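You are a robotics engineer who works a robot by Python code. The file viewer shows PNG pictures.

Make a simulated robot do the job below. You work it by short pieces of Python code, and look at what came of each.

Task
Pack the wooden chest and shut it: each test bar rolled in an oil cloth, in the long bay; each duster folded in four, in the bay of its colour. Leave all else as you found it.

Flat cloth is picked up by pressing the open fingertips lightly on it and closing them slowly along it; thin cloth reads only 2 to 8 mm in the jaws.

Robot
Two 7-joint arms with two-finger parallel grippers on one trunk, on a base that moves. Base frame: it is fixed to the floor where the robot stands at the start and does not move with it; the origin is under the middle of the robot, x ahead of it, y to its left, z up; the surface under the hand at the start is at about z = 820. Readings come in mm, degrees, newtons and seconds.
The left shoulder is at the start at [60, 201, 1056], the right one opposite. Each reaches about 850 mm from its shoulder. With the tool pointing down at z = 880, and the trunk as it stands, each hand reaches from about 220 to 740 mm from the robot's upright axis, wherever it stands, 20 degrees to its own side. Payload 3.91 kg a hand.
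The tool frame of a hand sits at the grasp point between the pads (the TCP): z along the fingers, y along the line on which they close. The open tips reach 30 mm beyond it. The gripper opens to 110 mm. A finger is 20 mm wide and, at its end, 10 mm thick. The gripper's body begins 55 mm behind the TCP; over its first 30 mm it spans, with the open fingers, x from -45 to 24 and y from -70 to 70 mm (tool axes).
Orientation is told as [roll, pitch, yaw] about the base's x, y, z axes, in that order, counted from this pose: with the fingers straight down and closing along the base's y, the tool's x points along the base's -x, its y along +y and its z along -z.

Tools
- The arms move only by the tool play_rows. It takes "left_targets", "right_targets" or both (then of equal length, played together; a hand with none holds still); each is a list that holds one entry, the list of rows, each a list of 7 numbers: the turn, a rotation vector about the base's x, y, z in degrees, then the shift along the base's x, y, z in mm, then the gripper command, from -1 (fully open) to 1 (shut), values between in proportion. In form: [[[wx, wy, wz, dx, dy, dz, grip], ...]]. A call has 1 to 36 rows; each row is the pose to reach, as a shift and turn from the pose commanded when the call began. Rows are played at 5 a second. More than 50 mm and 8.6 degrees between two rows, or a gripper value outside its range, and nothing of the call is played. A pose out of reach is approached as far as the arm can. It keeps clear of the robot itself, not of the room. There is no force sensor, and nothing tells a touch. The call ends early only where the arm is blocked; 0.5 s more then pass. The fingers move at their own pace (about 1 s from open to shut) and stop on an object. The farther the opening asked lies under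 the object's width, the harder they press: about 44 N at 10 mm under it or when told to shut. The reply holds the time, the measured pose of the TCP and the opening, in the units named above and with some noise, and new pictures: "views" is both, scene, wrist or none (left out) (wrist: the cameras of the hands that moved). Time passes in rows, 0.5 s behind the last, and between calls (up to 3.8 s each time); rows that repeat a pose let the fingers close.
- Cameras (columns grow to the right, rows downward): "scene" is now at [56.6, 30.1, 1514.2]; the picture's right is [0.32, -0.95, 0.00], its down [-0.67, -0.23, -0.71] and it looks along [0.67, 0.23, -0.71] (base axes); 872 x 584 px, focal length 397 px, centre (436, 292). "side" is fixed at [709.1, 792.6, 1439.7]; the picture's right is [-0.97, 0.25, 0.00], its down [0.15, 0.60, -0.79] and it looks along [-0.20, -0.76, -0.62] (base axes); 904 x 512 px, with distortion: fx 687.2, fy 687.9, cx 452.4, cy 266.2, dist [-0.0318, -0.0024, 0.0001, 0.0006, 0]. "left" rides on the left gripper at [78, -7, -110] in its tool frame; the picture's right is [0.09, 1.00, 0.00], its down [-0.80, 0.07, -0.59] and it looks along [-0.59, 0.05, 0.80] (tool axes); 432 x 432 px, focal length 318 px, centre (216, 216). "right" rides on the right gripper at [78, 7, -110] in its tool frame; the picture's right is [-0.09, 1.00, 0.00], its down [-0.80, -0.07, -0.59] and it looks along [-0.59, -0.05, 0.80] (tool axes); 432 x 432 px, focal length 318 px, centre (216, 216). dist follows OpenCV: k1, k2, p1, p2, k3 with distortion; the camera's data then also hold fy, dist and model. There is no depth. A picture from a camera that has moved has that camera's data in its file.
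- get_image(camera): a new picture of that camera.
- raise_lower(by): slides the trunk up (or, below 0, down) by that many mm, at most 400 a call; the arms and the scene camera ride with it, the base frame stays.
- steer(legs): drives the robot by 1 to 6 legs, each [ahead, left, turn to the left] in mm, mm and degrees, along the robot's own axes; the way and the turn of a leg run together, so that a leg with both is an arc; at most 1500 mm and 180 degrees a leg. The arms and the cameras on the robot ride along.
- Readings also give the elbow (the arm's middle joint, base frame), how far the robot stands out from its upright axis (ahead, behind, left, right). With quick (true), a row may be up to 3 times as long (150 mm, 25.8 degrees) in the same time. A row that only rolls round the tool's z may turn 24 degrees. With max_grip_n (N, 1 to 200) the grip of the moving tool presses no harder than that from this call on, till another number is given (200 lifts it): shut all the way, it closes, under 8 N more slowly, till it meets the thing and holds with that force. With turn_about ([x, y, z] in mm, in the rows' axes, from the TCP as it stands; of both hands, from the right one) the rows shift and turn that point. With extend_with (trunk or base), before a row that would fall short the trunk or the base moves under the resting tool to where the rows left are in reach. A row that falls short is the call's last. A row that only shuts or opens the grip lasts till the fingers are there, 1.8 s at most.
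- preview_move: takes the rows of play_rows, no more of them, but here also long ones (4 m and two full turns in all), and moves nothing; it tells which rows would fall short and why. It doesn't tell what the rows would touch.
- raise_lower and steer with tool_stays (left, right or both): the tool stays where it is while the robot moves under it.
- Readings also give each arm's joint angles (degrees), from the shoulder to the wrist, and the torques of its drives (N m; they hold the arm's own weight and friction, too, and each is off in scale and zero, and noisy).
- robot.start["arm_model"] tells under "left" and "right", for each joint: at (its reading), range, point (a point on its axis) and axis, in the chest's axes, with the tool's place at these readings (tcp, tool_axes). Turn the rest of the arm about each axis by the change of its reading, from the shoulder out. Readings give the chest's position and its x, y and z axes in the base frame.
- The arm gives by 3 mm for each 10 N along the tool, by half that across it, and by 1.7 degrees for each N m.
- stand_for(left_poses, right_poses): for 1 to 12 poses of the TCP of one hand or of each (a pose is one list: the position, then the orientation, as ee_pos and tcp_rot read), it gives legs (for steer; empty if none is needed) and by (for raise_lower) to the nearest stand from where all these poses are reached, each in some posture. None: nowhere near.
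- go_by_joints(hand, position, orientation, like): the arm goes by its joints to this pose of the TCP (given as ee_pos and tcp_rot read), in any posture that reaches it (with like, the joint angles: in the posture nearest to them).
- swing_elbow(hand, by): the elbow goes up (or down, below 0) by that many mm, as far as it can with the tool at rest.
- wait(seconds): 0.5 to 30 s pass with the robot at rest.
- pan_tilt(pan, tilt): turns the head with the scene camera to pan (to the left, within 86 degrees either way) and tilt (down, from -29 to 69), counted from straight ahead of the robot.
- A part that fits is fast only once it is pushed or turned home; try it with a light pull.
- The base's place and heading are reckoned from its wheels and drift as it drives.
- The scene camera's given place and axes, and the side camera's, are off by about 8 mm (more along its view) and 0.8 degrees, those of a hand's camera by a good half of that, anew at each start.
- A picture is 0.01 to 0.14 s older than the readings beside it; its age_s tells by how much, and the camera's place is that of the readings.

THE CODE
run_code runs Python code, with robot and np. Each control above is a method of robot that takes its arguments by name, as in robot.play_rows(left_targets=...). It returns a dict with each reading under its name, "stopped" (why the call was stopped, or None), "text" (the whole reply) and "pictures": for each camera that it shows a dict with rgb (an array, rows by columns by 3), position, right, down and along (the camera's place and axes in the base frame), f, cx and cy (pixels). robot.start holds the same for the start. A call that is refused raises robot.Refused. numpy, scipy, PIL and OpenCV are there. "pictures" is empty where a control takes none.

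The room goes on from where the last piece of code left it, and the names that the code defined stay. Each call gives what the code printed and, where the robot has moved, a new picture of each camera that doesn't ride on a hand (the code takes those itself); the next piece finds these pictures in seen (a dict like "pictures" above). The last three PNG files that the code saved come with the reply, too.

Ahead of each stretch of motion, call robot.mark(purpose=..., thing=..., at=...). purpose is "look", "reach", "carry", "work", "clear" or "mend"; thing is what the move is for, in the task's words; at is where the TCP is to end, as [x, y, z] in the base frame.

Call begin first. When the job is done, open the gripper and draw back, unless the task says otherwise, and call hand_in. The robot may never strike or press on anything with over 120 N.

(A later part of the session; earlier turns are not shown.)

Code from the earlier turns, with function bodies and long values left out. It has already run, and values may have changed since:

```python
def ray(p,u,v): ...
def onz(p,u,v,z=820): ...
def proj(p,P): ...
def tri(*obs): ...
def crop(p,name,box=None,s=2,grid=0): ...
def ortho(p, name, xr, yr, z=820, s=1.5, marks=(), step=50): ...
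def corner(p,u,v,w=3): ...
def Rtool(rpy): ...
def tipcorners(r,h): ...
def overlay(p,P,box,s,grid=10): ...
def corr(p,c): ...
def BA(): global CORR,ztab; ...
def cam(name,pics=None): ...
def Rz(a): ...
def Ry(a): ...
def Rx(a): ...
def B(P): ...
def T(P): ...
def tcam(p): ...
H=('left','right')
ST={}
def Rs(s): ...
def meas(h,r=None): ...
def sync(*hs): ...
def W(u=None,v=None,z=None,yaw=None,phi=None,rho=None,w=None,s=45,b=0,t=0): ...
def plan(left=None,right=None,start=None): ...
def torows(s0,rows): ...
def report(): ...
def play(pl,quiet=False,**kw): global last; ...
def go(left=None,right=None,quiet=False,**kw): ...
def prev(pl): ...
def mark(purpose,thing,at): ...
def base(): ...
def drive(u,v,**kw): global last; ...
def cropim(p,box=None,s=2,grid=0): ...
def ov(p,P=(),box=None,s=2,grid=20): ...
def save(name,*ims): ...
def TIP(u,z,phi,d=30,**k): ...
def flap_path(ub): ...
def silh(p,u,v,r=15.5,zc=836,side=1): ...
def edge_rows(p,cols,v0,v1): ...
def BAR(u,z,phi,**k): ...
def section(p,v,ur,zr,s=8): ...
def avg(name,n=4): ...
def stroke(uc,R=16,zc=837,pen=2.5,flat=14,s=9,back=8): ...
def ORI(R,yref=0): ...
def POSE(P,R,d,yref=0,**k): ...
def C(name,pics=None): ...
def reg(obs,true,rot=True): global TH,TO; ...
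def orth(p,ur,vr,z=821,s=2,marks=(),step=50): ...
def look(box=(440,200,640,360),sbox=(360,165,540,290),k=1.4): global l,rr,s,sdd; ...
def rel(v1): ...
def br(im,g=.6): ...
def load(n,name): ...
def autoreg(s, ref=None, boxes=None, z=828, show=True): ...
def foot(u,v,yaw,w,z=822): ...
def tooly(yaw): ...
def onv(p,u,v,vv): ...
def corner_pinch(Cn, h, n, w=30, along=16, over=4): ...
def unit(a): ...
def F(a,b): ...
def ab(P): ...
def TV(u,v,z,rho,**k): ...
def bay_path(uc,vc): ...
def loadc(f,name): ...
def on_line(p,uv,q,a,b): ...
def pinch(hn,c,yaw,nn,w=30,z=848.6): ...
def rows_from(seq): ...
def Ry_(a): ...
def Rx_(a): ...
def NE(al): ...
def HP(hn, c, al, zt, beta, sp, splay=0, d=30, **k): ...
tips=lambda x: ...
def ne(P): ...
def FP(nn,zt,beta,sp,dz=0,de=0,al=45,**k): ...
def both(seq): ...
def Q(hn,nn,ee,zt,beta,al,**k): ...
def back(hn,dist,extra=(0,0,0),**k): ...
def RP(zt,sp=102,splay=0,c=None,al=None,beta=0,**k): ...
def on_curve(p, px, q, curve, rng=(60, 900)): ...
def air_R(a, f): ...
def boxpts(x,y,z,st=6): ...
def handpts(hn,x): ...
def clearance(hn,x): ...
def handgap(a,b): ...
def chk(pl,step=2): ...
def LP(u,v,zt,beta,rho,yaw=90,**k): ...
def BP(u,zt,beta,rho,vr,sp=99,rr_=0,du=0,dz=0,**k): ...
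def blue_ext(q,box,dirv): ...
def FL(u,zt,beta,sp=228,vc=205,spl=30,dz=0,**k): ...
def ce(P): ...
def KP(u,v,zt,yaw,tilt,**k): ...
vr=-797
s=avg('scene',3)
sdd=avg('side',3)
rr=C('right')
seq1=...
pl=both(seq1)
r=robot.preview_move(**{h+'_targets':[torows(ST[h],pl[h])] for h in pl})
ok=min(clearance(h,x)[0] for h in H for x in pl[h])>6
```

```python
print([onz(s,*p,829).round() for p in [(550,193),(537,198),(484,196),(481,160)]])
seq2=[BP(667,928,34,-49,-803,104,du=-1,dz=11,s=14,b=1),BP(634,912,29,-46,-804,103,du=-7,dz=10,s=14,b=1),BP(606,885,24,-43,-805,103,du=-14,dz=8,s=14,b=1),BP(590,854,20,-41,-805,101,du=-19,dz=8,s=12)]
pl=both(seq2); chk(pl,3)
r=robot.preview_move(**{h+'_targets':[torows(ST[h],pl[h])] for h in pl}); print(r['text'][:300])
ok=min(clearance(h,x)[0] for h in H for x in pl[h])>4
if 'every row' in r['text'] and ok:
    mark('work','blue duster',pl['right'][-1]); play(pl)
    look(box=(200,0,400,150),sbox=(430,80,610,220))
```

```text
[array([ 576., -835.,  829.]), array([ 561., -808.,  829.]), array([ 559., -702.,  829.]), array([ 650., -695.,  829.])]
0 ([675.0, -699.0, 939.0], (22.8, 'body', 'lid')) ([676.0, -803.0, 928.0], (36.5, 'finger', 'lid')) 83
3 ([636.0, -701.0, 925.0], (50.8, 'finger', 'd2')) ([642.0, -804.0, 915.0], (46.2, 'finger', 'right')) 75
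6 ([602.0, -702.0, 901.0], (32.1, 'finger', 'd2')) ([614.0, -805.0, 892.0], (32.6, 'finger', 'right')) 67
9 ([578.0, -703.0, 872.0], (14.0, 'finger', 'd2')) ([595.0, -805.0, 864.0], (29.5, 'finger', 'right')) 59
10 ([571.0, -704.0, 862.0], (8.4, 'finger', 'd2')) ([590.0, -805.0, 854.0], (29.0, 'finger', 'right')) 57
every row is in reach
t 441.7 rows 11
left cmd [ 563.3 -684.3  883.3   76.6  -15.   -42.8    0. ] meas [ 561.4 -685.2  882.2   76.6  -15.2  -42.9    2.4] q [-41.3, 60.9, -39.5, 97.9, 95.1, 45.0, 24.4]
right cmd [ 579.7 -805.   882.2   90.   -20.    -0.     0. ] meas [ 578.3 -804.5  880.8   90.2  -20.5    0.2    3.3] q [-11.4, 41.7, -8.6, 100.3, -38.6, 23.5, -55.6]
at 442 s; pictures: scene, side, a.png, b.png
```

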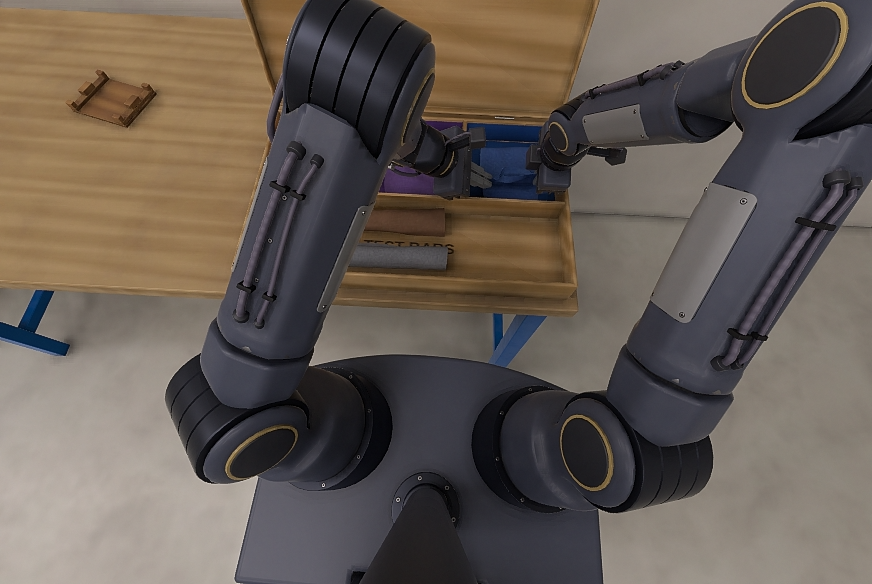

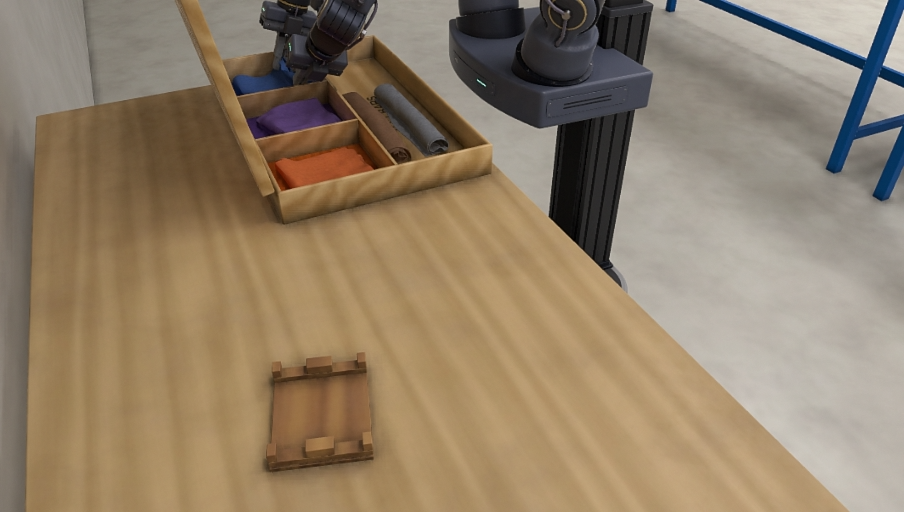

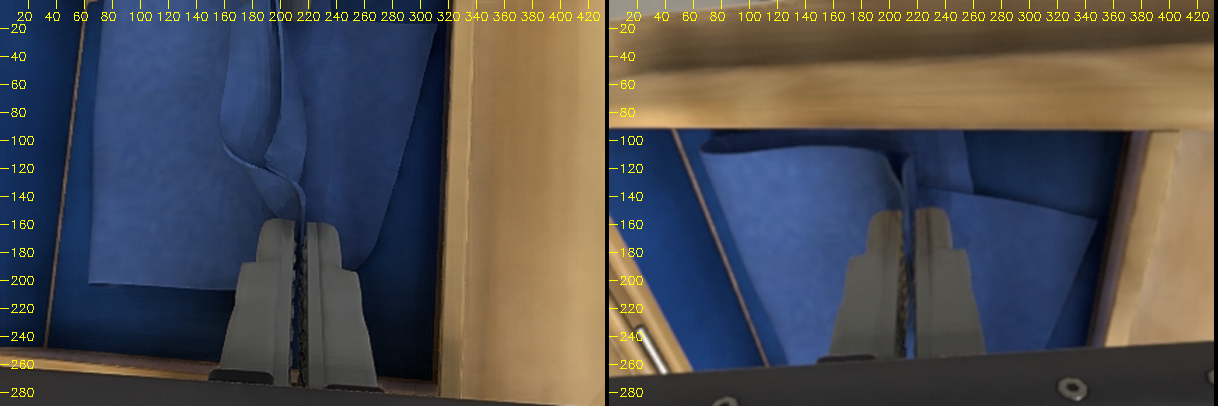

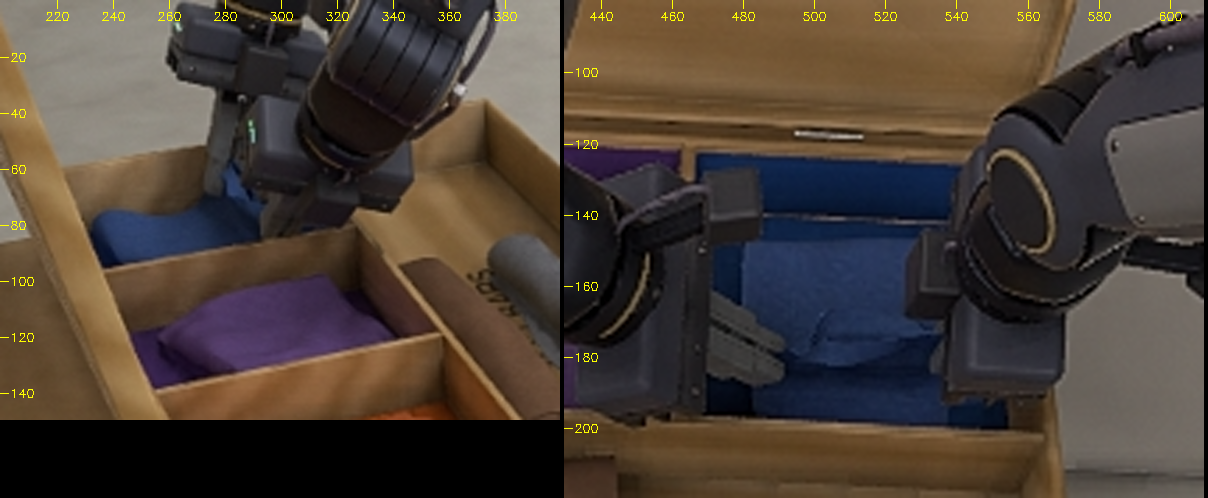

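```python
rr=avg('right',4); l=avg('left',4); sdd=avg('side',4); s=avg('scene',4)
for px,z in [((349,156),829),((312,245),829),((260,137),828),((252,95),828),((66,108),838),((105,250),838)]: print('r',px,onz(rr,*px,z).round())
for px,z in [((310,20),829),((285,115),829),((266,175),832),((70,20),838),((64,202),838),((165,206),838)]: print('l',px,onz(l,*px,z).round())
save('a.png',br(ov(rr,[],(50,80,370,265),4.6),1.7)); save('b.png',br(ov(l,[],(130,0,330,210),4),1.7),br(ov(sdd,[],(255,40,325,100),10),1.8))
```

```text
r (349, 156) [ 529. -804.  829.]
r (312, 245) [ 541. -745.  829.]
r (260, 137) [ 573. -811.  828.]
r (252, 95) [ 576. -832.  828.]
r (66, 108) [ 684. -825.  838.]
r (105, 250) [ 698. -711.  838.]
l (310, 20) [ 529. -802.  829.]
l (285, 115) [ 540. -747.  829.]
l (266, 175) [ 548. -712.  832.]
l (70, 20) [ 688. -818.  838.]
l (64, 202) [ 675. -692.  838.]
l (165, 206) [ 604. -692.  838.]
at 442 s; pictures: a.png, b.png
```

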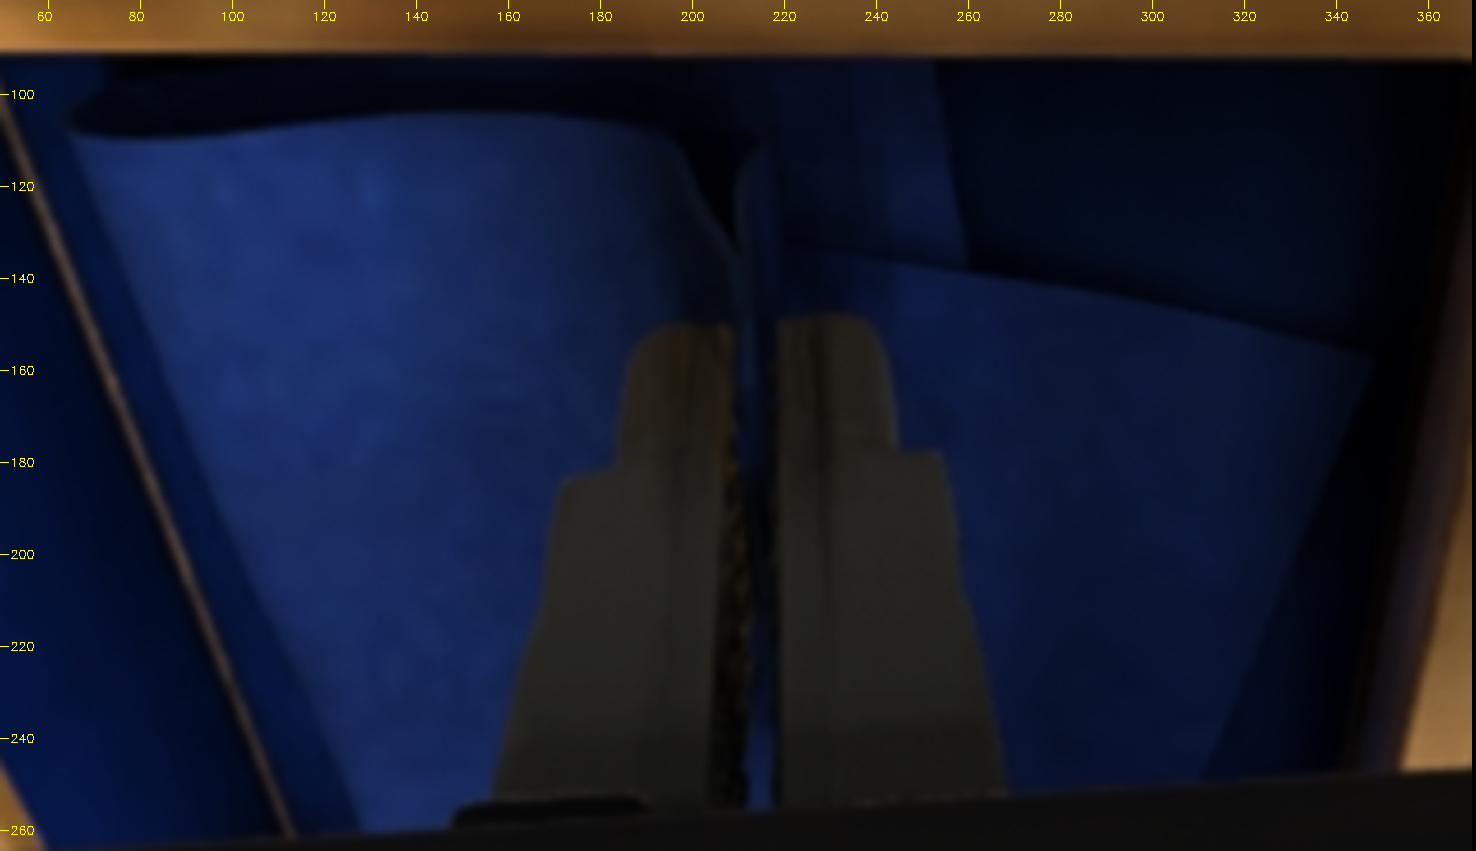

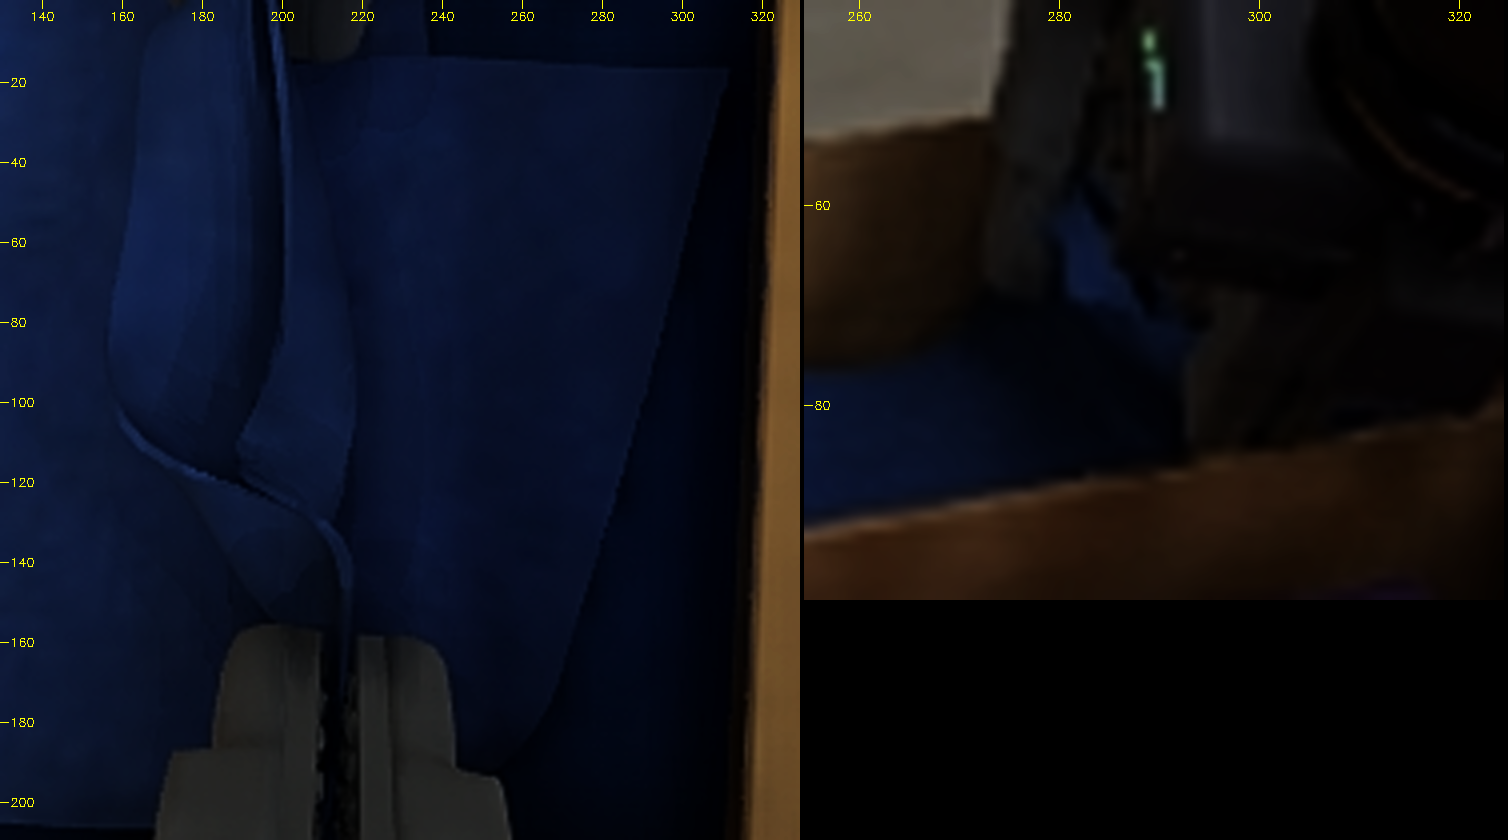

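```python
L=[LP(585,-702,905,20,-45,s=18,b=1),LP(590,-700,1010,14,-56,s=28,b=1),LP(540,-695,1150,4,-58,s=30,b=1),LP(495,-690,1188,0,-42,s=24)]
R_=[LP(600,-804,895,20,0,s=18,b=1),LP(594,-802,996,14,0,s=28,b=1),LP(542,-785,1112,4,22,s=30,b=1),LP(499,-746,1102,0,55,s=24)]
pl=plan(left=L,right=R_); print([round(np.linalg.norm(tips(a)-tips(b))) for a,b in zip(pl['left'],pl['right'])]); chk(pl,4)
r=robot.preview_move(**{h+'_targets':[torows(ST[h],pl[h])] for h in pl}); print(r['text'][:300])
ok=min(clearance(h,x)[0] for h in H for x in pl[h])>4
if 'every row' in r['text'] and ok:
    mark('mend','blue duster',pl['right'][-1]); play(pl)
    s=C('scene');rr=C('right');l=C('left')
    save('a.png',br(ov(rr,[],(120,60,320,270),4),1.6),br(ov(s,[],(440,10,600,210),4),1.6)); save('b.png',br(ov(l,[],(120,0,320,200),4),1.3))
```

```text
[103, 103, 103, 103, 103, 103, 102, 101, 100, 99, 97, 96, 95, 96, 98, 103]
0 ([576.0, -703.0, 878.0], (18.2, 'finger', 'd2')) ([594.0, -805.0, 870.0], (30.4, 'finger', 'right')) 61
4 ([588.0, -701.0, 970.0], (89.6, 'body', 'lid')) ([596.0, -803.0, 957.0], (85.0, 'finger', 'right')) 81
8 ([566.0, -698.0, 1078.0], (118.7, 'body', 'lid')) ([569.0, -794.0, 1051.0], (128.4, 'body', 'lid')) 84
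12 ([526.0, -694.0, 1160.0], (166.7, 'body', 'lid')) ([529.0, -772.0, 1106.0], (162.0, 'body', 'lid')) 84
15 ([495.0, -690.0, 1188.0], (202.5, 'body', 'lid')) ([499.0, -746.0, 1102.0], (182.1, 'body', 'lid')) 92
every row is in reach
t 445.5 rows 16
left cmd [ 495.  -669.9 1210.3   90.    -0.   -42.     0. ] meas [ 496.2 -670.4 1210.7   89.9   -0.   -42.1    2.4] q [-61.1, 33.2, -56.7, 75.8, 49.3, 82.0, 95.3]
right cmd [ 499.  -770.6 1119.2   90.     0.    55.     0. ] meas [ 498.8 -772.2 1120.4   90.2   -0.4   54.9    3.3] q [17.9, 21.4, 17.8, 89.7, 29.6, 73.8, -102.0]
at 446 s; pictures: scene, side, a.png, b.png
```

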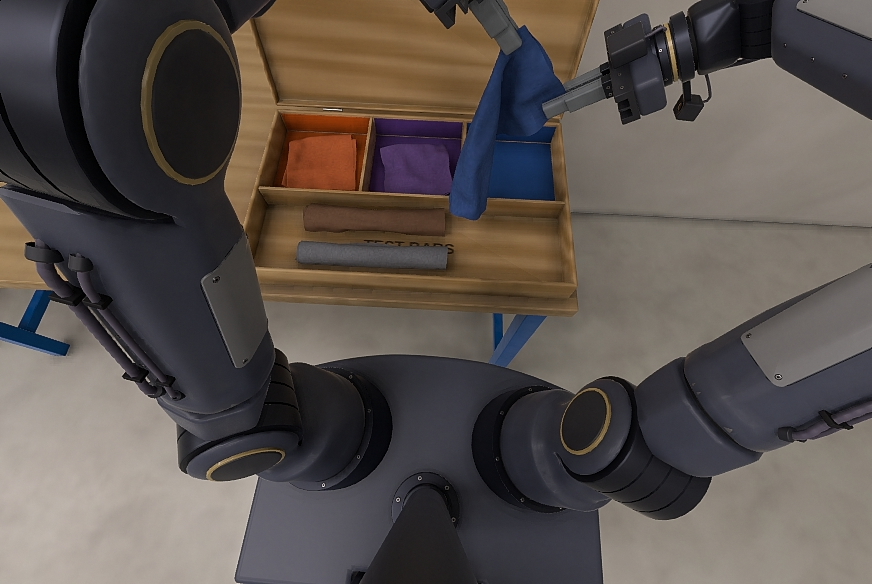

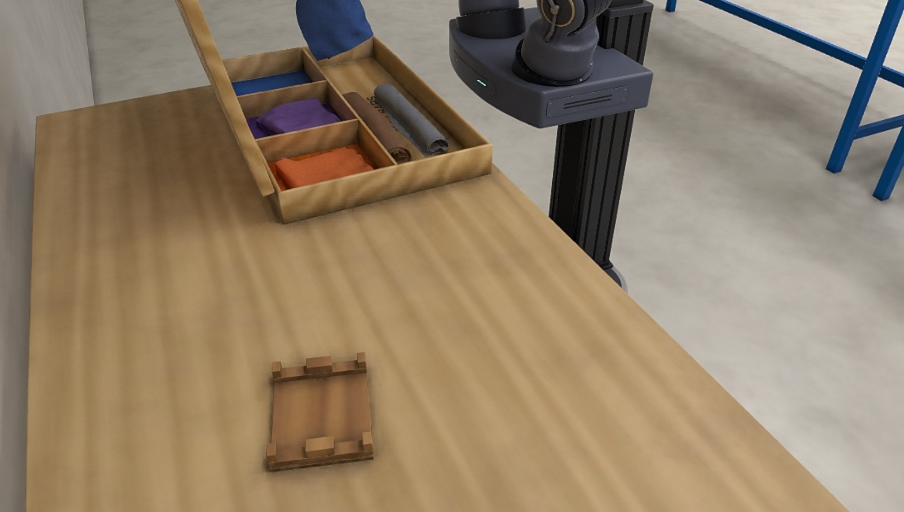

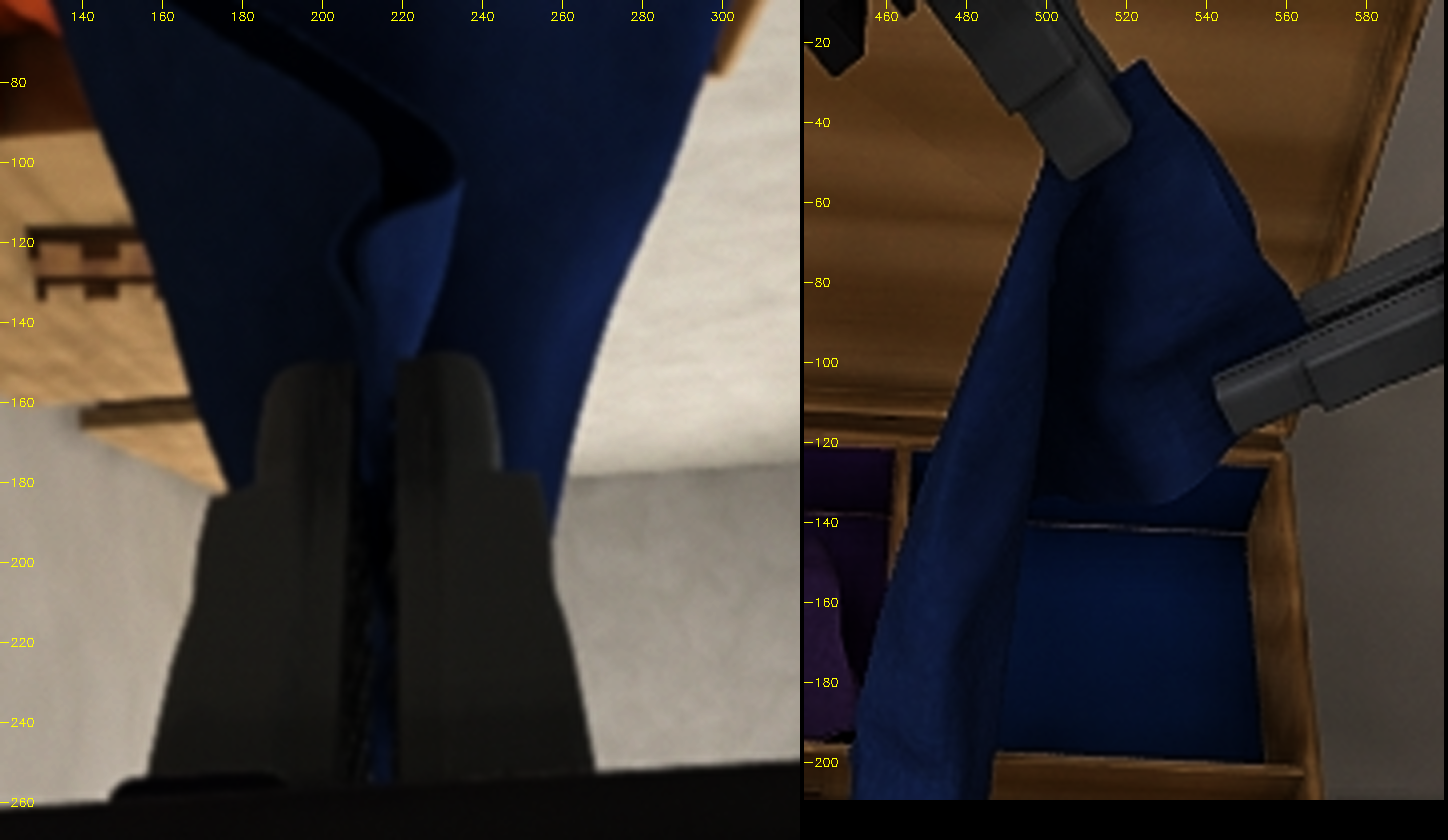

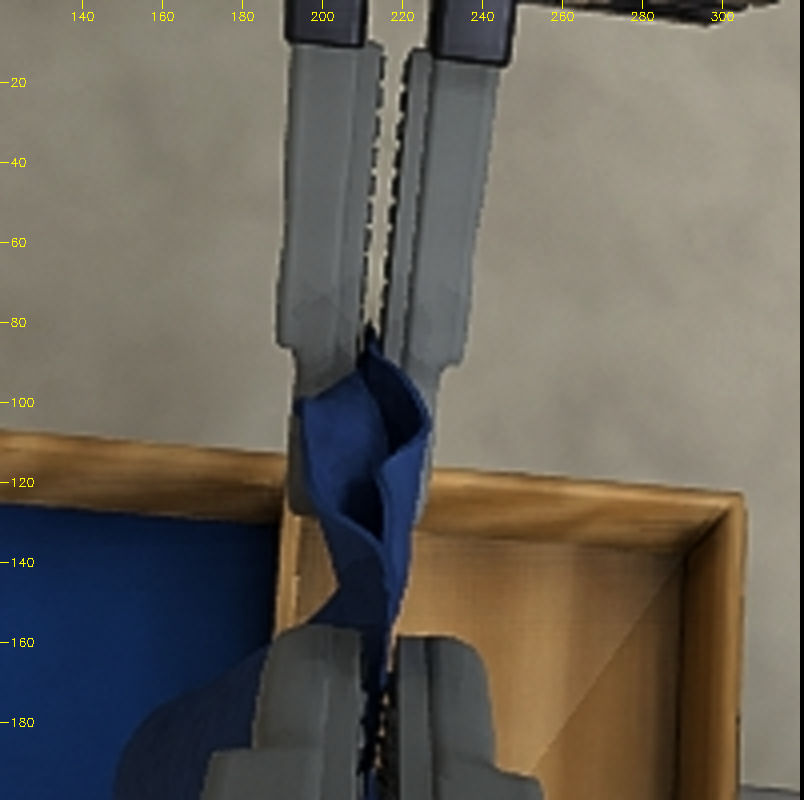

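```python
a_=unit(np.array([0,.57,.82])); f_=unit(np.array([0,.82,-.57])); Rg=air_R(a_,f_)
t0=tips(ST['right']); t1=t0+50*a_+4*f_+np.array([-2,0,0])
pl=plan(right=[POSE(t0+8*a_,Rg,30,90,w=40,t=3,b=.8),POSE(t1,Rg,30,90,w=46,s=14)]); print(handgap(ST['left'],pl['right'][-1]))
mark('mend','blue duster',pl['right'][-1]); play(pl)
```

```text
42
t 447.4 rows 7
left cmd [ 495.  -669.9 1210.3   90.    -0.   -42.     0. ] meas [ 496.5 -670.3 1210.9   89.8    0.1  -42.1    2.4] q [-61.0, 33.3, -56.7, 75.7, 49.4, 82.0, 95.3]
right cmd [ 497.  -738.8 1157.9   90.     0.    55.2   46. ] meas [ 496.7 -738.8 1158.1   90.1   -0.2   55.3   45.9] q [13.5, 19.6, 19.6, 87.8, 30.0, 73.8, -94.9]
at 447 s; pictures: scene, side
```

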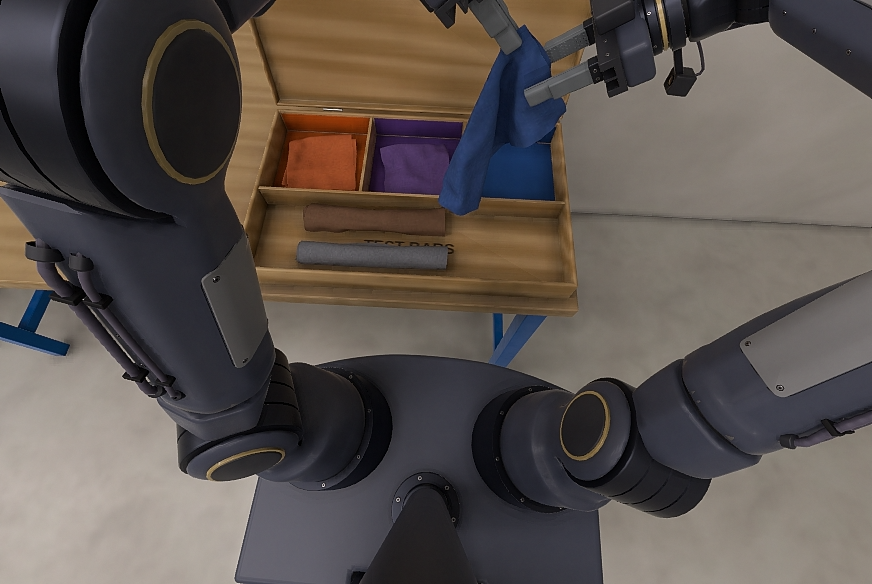

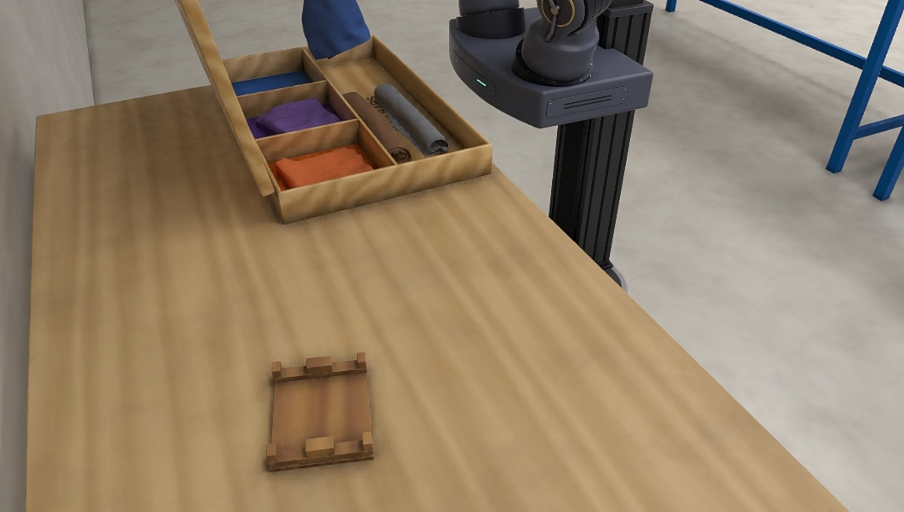

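```python
s=C('scene');rr=C('right');l=C('left')
save('a.png',br(ov(rr,[],(100,0,340,270),3.3),1.6),br(ov(s,[],(440,10,600,210),4),1.6)); save('b.png',br(ov(l,[],(120,0,320,200),4),1.3))
```

```text
at 448 s; pictures: a.png, b.png
```

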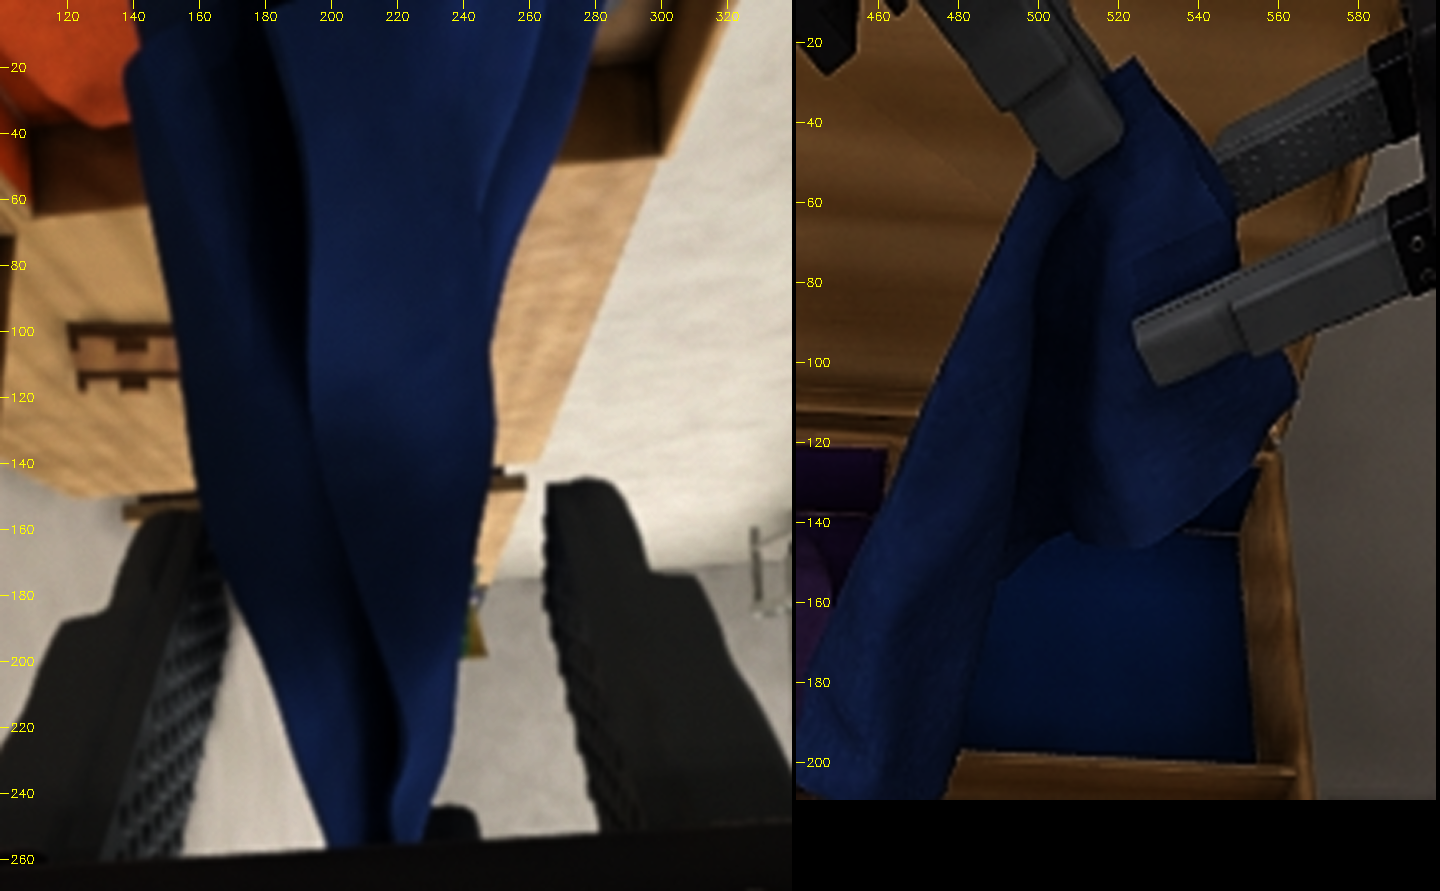

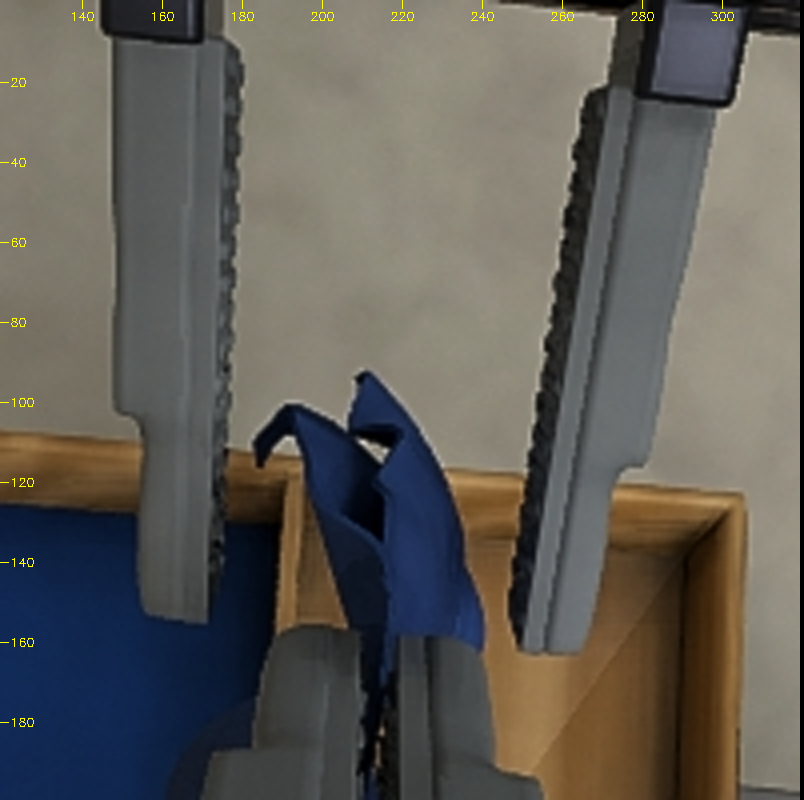

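```python
N1,res=tri((s,565,108),(l,210,93)); K=tri((s,524,24),(l,215,172))[0]; print(N1,res,K,np.linalg.norm(N1-K))
tR=tips(meas('right')); print('rel to right tips (a,f)',(N1-tR)@a_,(N1-tR)@f_,(K-tR)@a_,(K-tR)@f_)
Kl=tips(meas('left')); print(Kl)
t2=N1+16*a_+23*f_; t2[0]=497; print(t2,t0,(t2-t1)@a_,(t2-t1)@f_)
```

```text
[ 498.9 -774.2 1102.3] [0.4, 0.4] [ 495.  -691.8 1207.8] 133.9394746608042
rel to right tips (a,f) -66.13193903166008 -27.258052844233966 67.54118310032217 -19.80159801931603
[ 496.4 -690.4 1188.6]
[ 497.  -746.2 1102.3] [ 499. -746. 1102.] -49.876777155911064 -4.328053832228703
at 448 s; pictures: none, as the robot has not moved
```

```python
t2=t1-52*a_-1*f_
pl=plan(right=[POSE(t1,Rg,30,90,w=7,t=4),POSE(t2,Rg,30,90,s=9)])
mark('mend','blue duster',pl['right'][-1]); play(pl)
s=C('scene');rr=C('right');l=C('left')
save('a.png',br(ov(rr,[],(120,60,320,270),4),1.6),br(ov(s,[],(480,10,600,150),6),1.6)); save('b.png',br(ov(l,[],(150,40,280,180),6),1.3))
```

```text
t 451.0 rows 10
left cmd [ 495.  -669.9 1210.3   90.    -0.   -42.     0. ] meas [ 496.7 -670.6 1210.8   90.     0.   -42.     2.4] q [-61.0, 33.3, -56.7, 75.7, 49.4, 82.0, 95.3]
right cmd [ 497.  -769.3 1115.8   90.     0.    55.2    7. ] meas [ 497.3 -770.6 1116.    89.8   -0.1   55.1    6.1] q [18.2, 21.4, 18.0, 90.7, 29.8, 73.3, -102.2]
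at 451 s; pictures: scene, side, a.png, b.png
```

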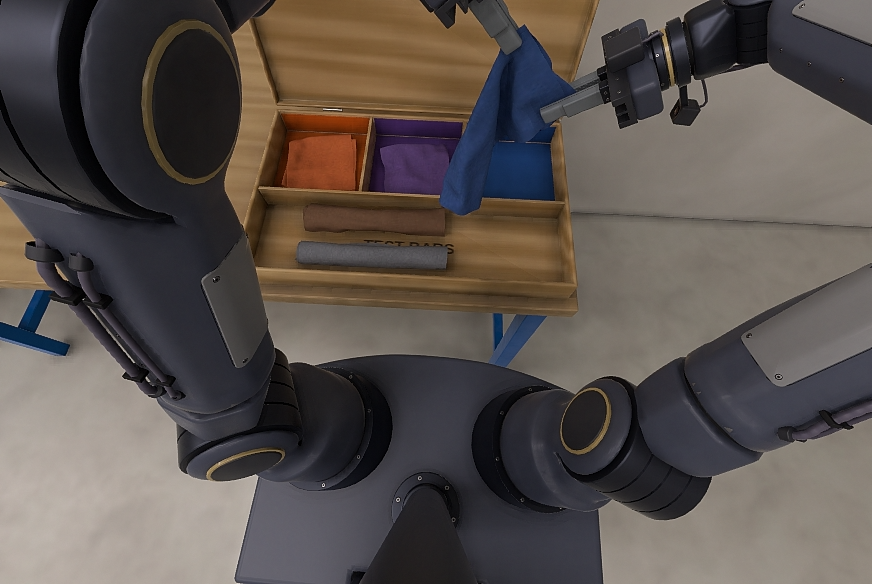

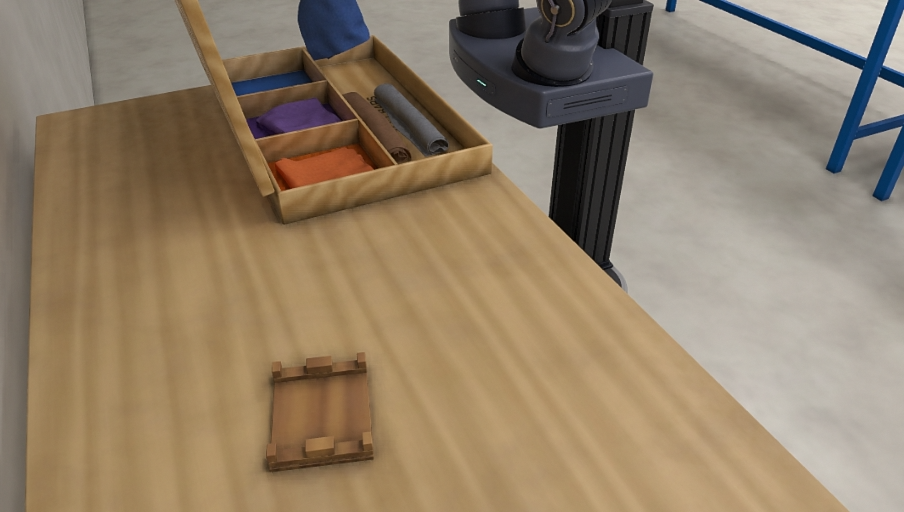

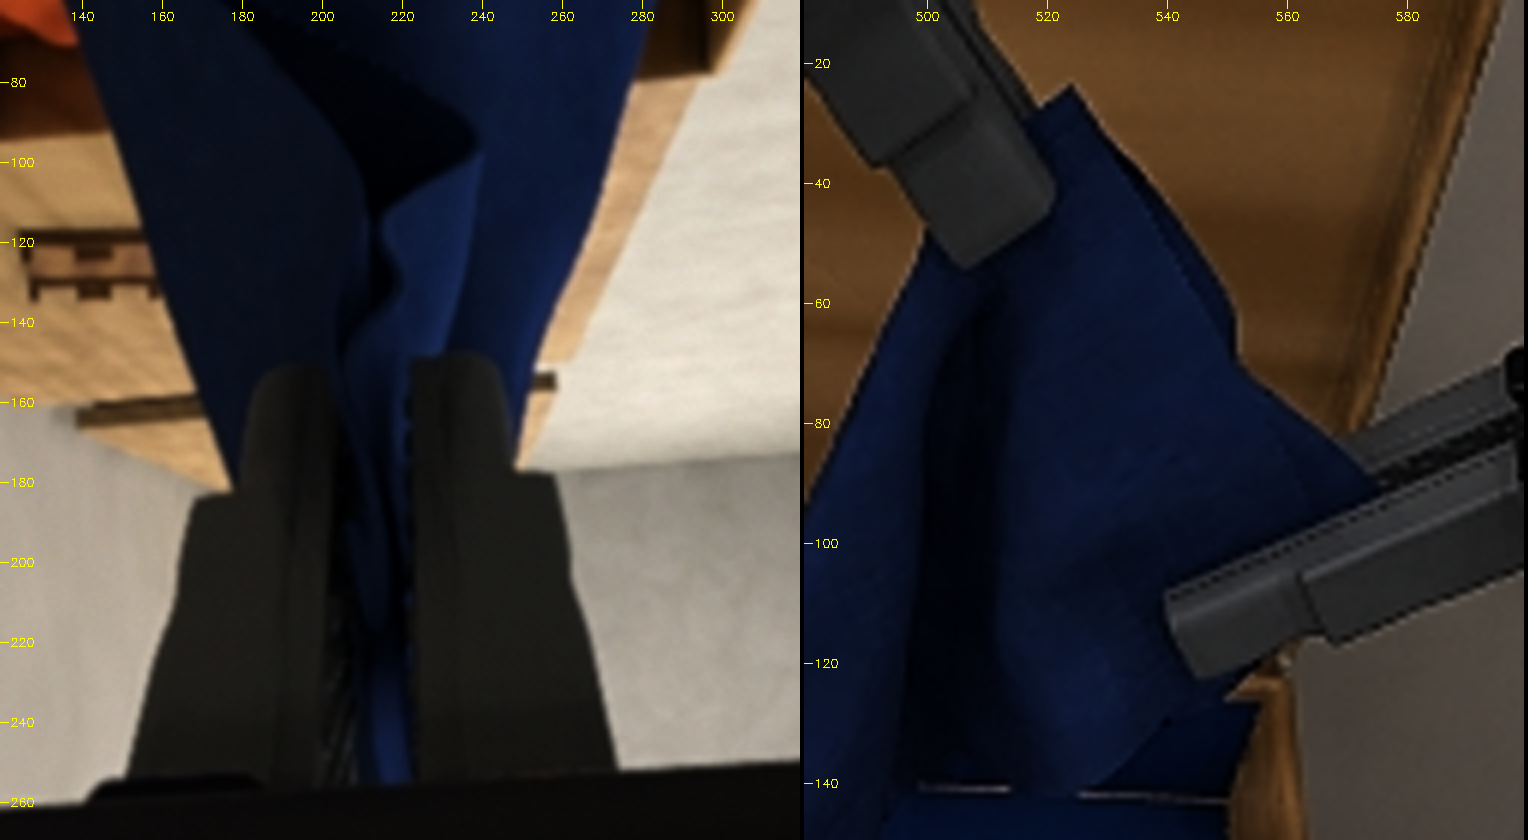

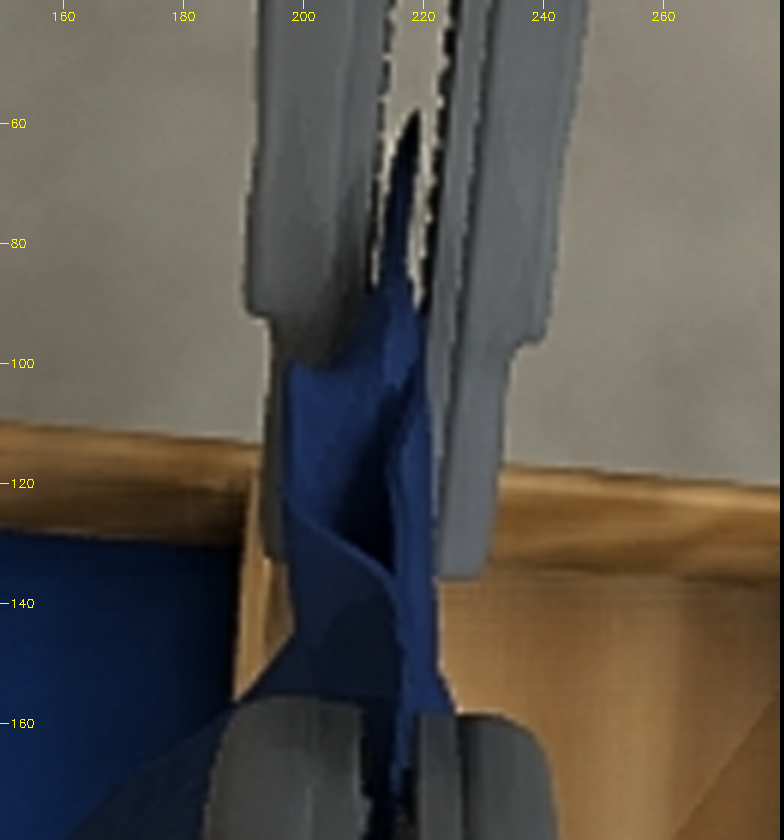

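```python
a2=unit(np.array([0,.65,.76])); f2=unit(np.array([0,.76,-.65]))
K=np.array([496,-691.8,1207.8])
for dist in (40,45,50):
    t3=K-dist*a2+30*f2; x=plan(right=[POSE(t3,Rg,30,90,w=20)])['right'][-1]
    from scipy.spatial import cKDTree
    A_=handpts('left',ST['left']);B_=handpts('right',x)
    print(dist,t3.round(),sorted((round(cKDTree(P).query(Q_)[0].min()),ka,kb) for ka,P in A_.items() for kb,Q_ in B_.items())[:3])
```

```text
40 [ 496. -695. 1158.] [(16, 'finger', 'finger'), (62, 'finger', 'body'), (91, 'body', 'body')]
45 [ 496. -698. 1154.] [(21, 'finger', 'finger'), (63, 'finger', 'body'), (96, 'body', 'body')]
50 [ 496. -701. 1150.] [(26, 'finger', 'finger'), (63, 'finger', 'body'), (98, 'finger', 'wrist')]
at 451 s; pictures: none, as the robot has not moved
```

```python
t3=K-41*a2+30*f2; t3[0]=496.5
pl=plan(right=[POSE(t2+14*a_,Rg,30,90,w=26,t=2,b=.8),POSE(t3,Rg,30,90,w=26,s=16)])
mark('mend','blue duster',pl['right'][-1]); play(pl,quiet=True)
go(right=[W(w=0,t=5),W(t=4)],max_grip_n=2)
s=C('scene');rr=C('right');l=C('left')
save('a.png',br(ov(rr,[],(120,0,320,270),3.2),1.6),br(ov(s,[],(480,10,600,150),6),1.6)); save('b.png',br(ov(l,[],(150,40,280,180),6),1.3))
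```

```text
t 456.6 rows 9
left cmd [ 495.  -669.9 1210.3   90.    -0.   -42.     0. ] meas [ 496.5 -670.2 1210.8   90.     0.1  -41.9    2.4] q [-61.0, 33.3, -56.7, 75.7, 49.4, 82.1, 95.3]
right cmd [ 496.5 -720.3 1174.3   90.     0.    55.2    0. ] meas [ 494.6 -721.1 1174.2   89.8    0.    55.2    3. ] q [11.1, 19.1, 20.7, 86.7, 29.6, 73.3, -91.0]
at 457 s; pictures: scene, side, a.png, b.png
```

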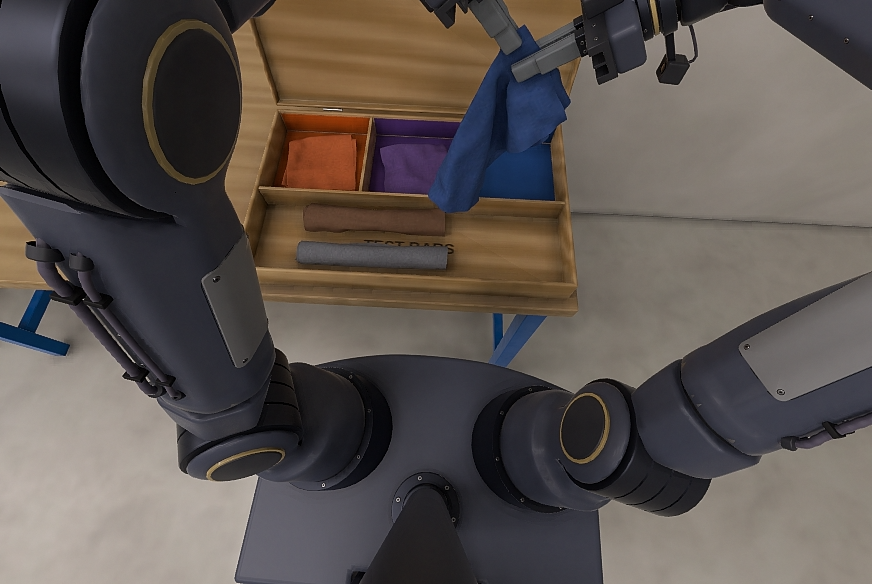

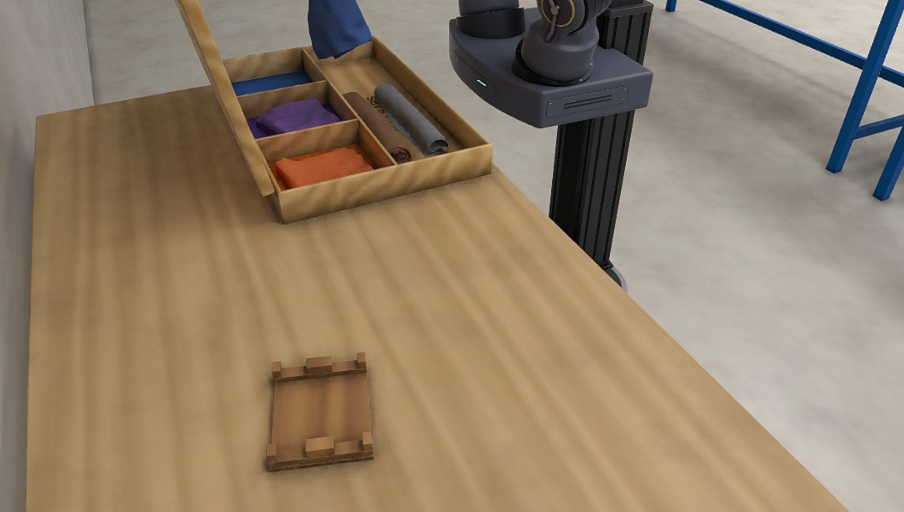

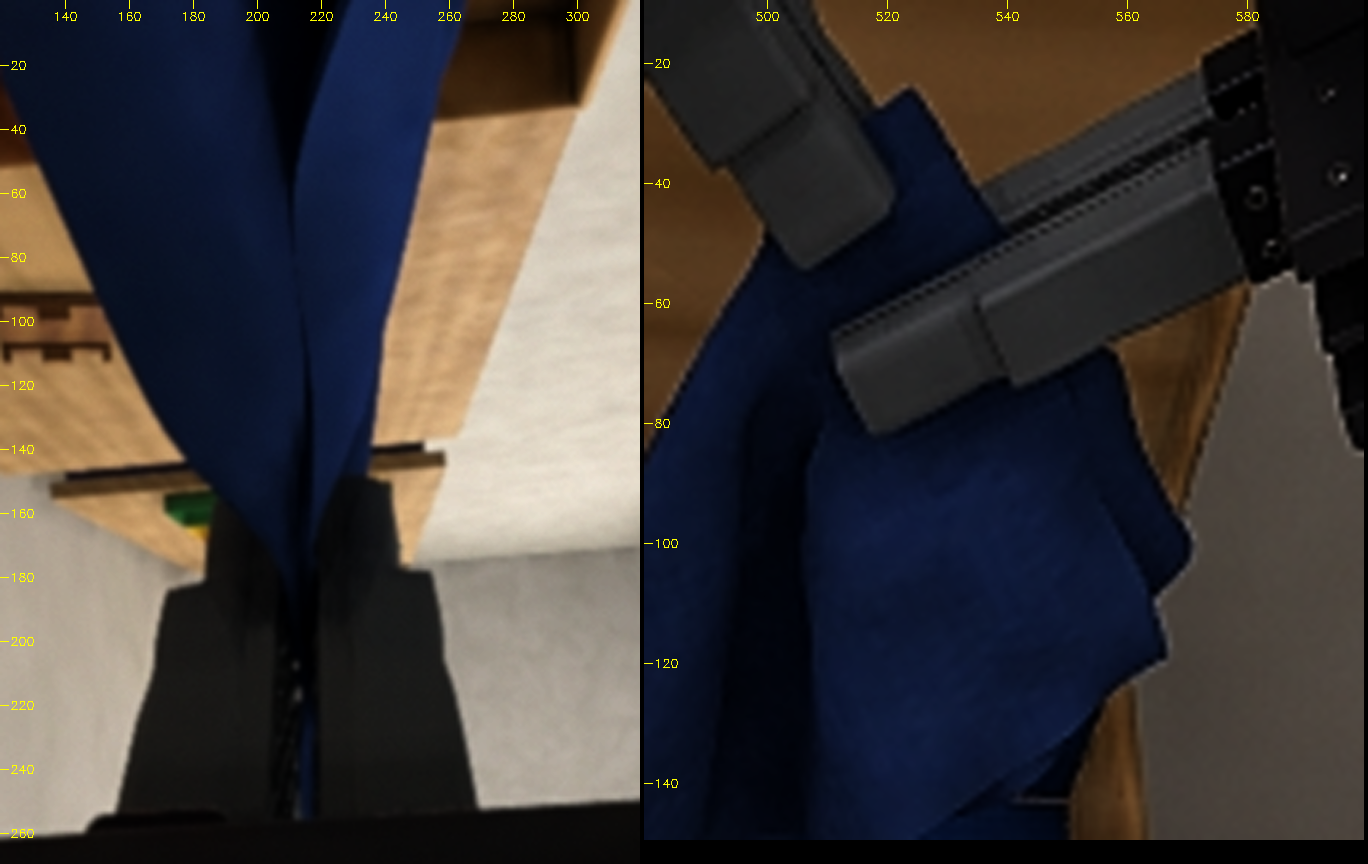

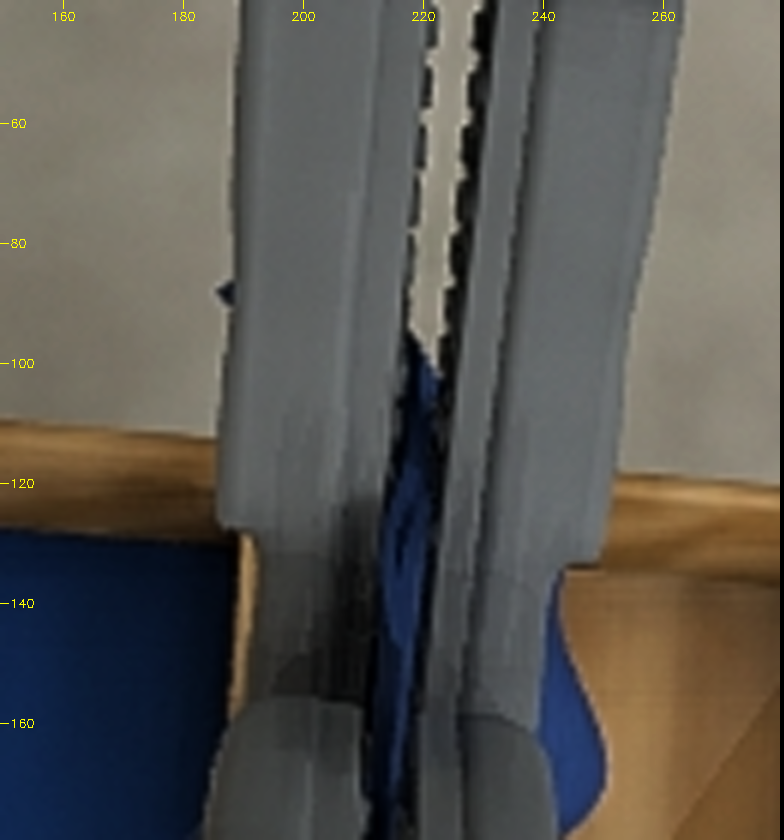

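```python
mark('mend','blue duster',t3-78*a2)
go(right=[POSE(t3-14*a2,Rg,30,90,s=5)])
s=C('scene');l=C('left')
save('a.png',br(ov(s,[],(480,10,600,150),6),1.6),br(ov(l,[],(150,40,280,180),6),1.3))
```

```text
t 457.8 rows 3
left cmd [ 495.  -669.9 1210.3   90.    -0.   -42.     0. ] meas [ 496.  -674.  1207.5   89.9    0.3  -42.     2.4] q [-61.1, 33.5, -56.6, 75.9, 49.4, 81.8, 95.2]
right cmd [ 496.5 -729.4 1163.6   90.     0.    55.2    0. ] meas [ 495.7 -728.6 1165.6   89.9    0.    55.6    2.9] q [12.3, 19.4, 20.5, 87.5, 30.1, 73.3, -92.9]
at 458 s; pictures: scene, side, a.png
```

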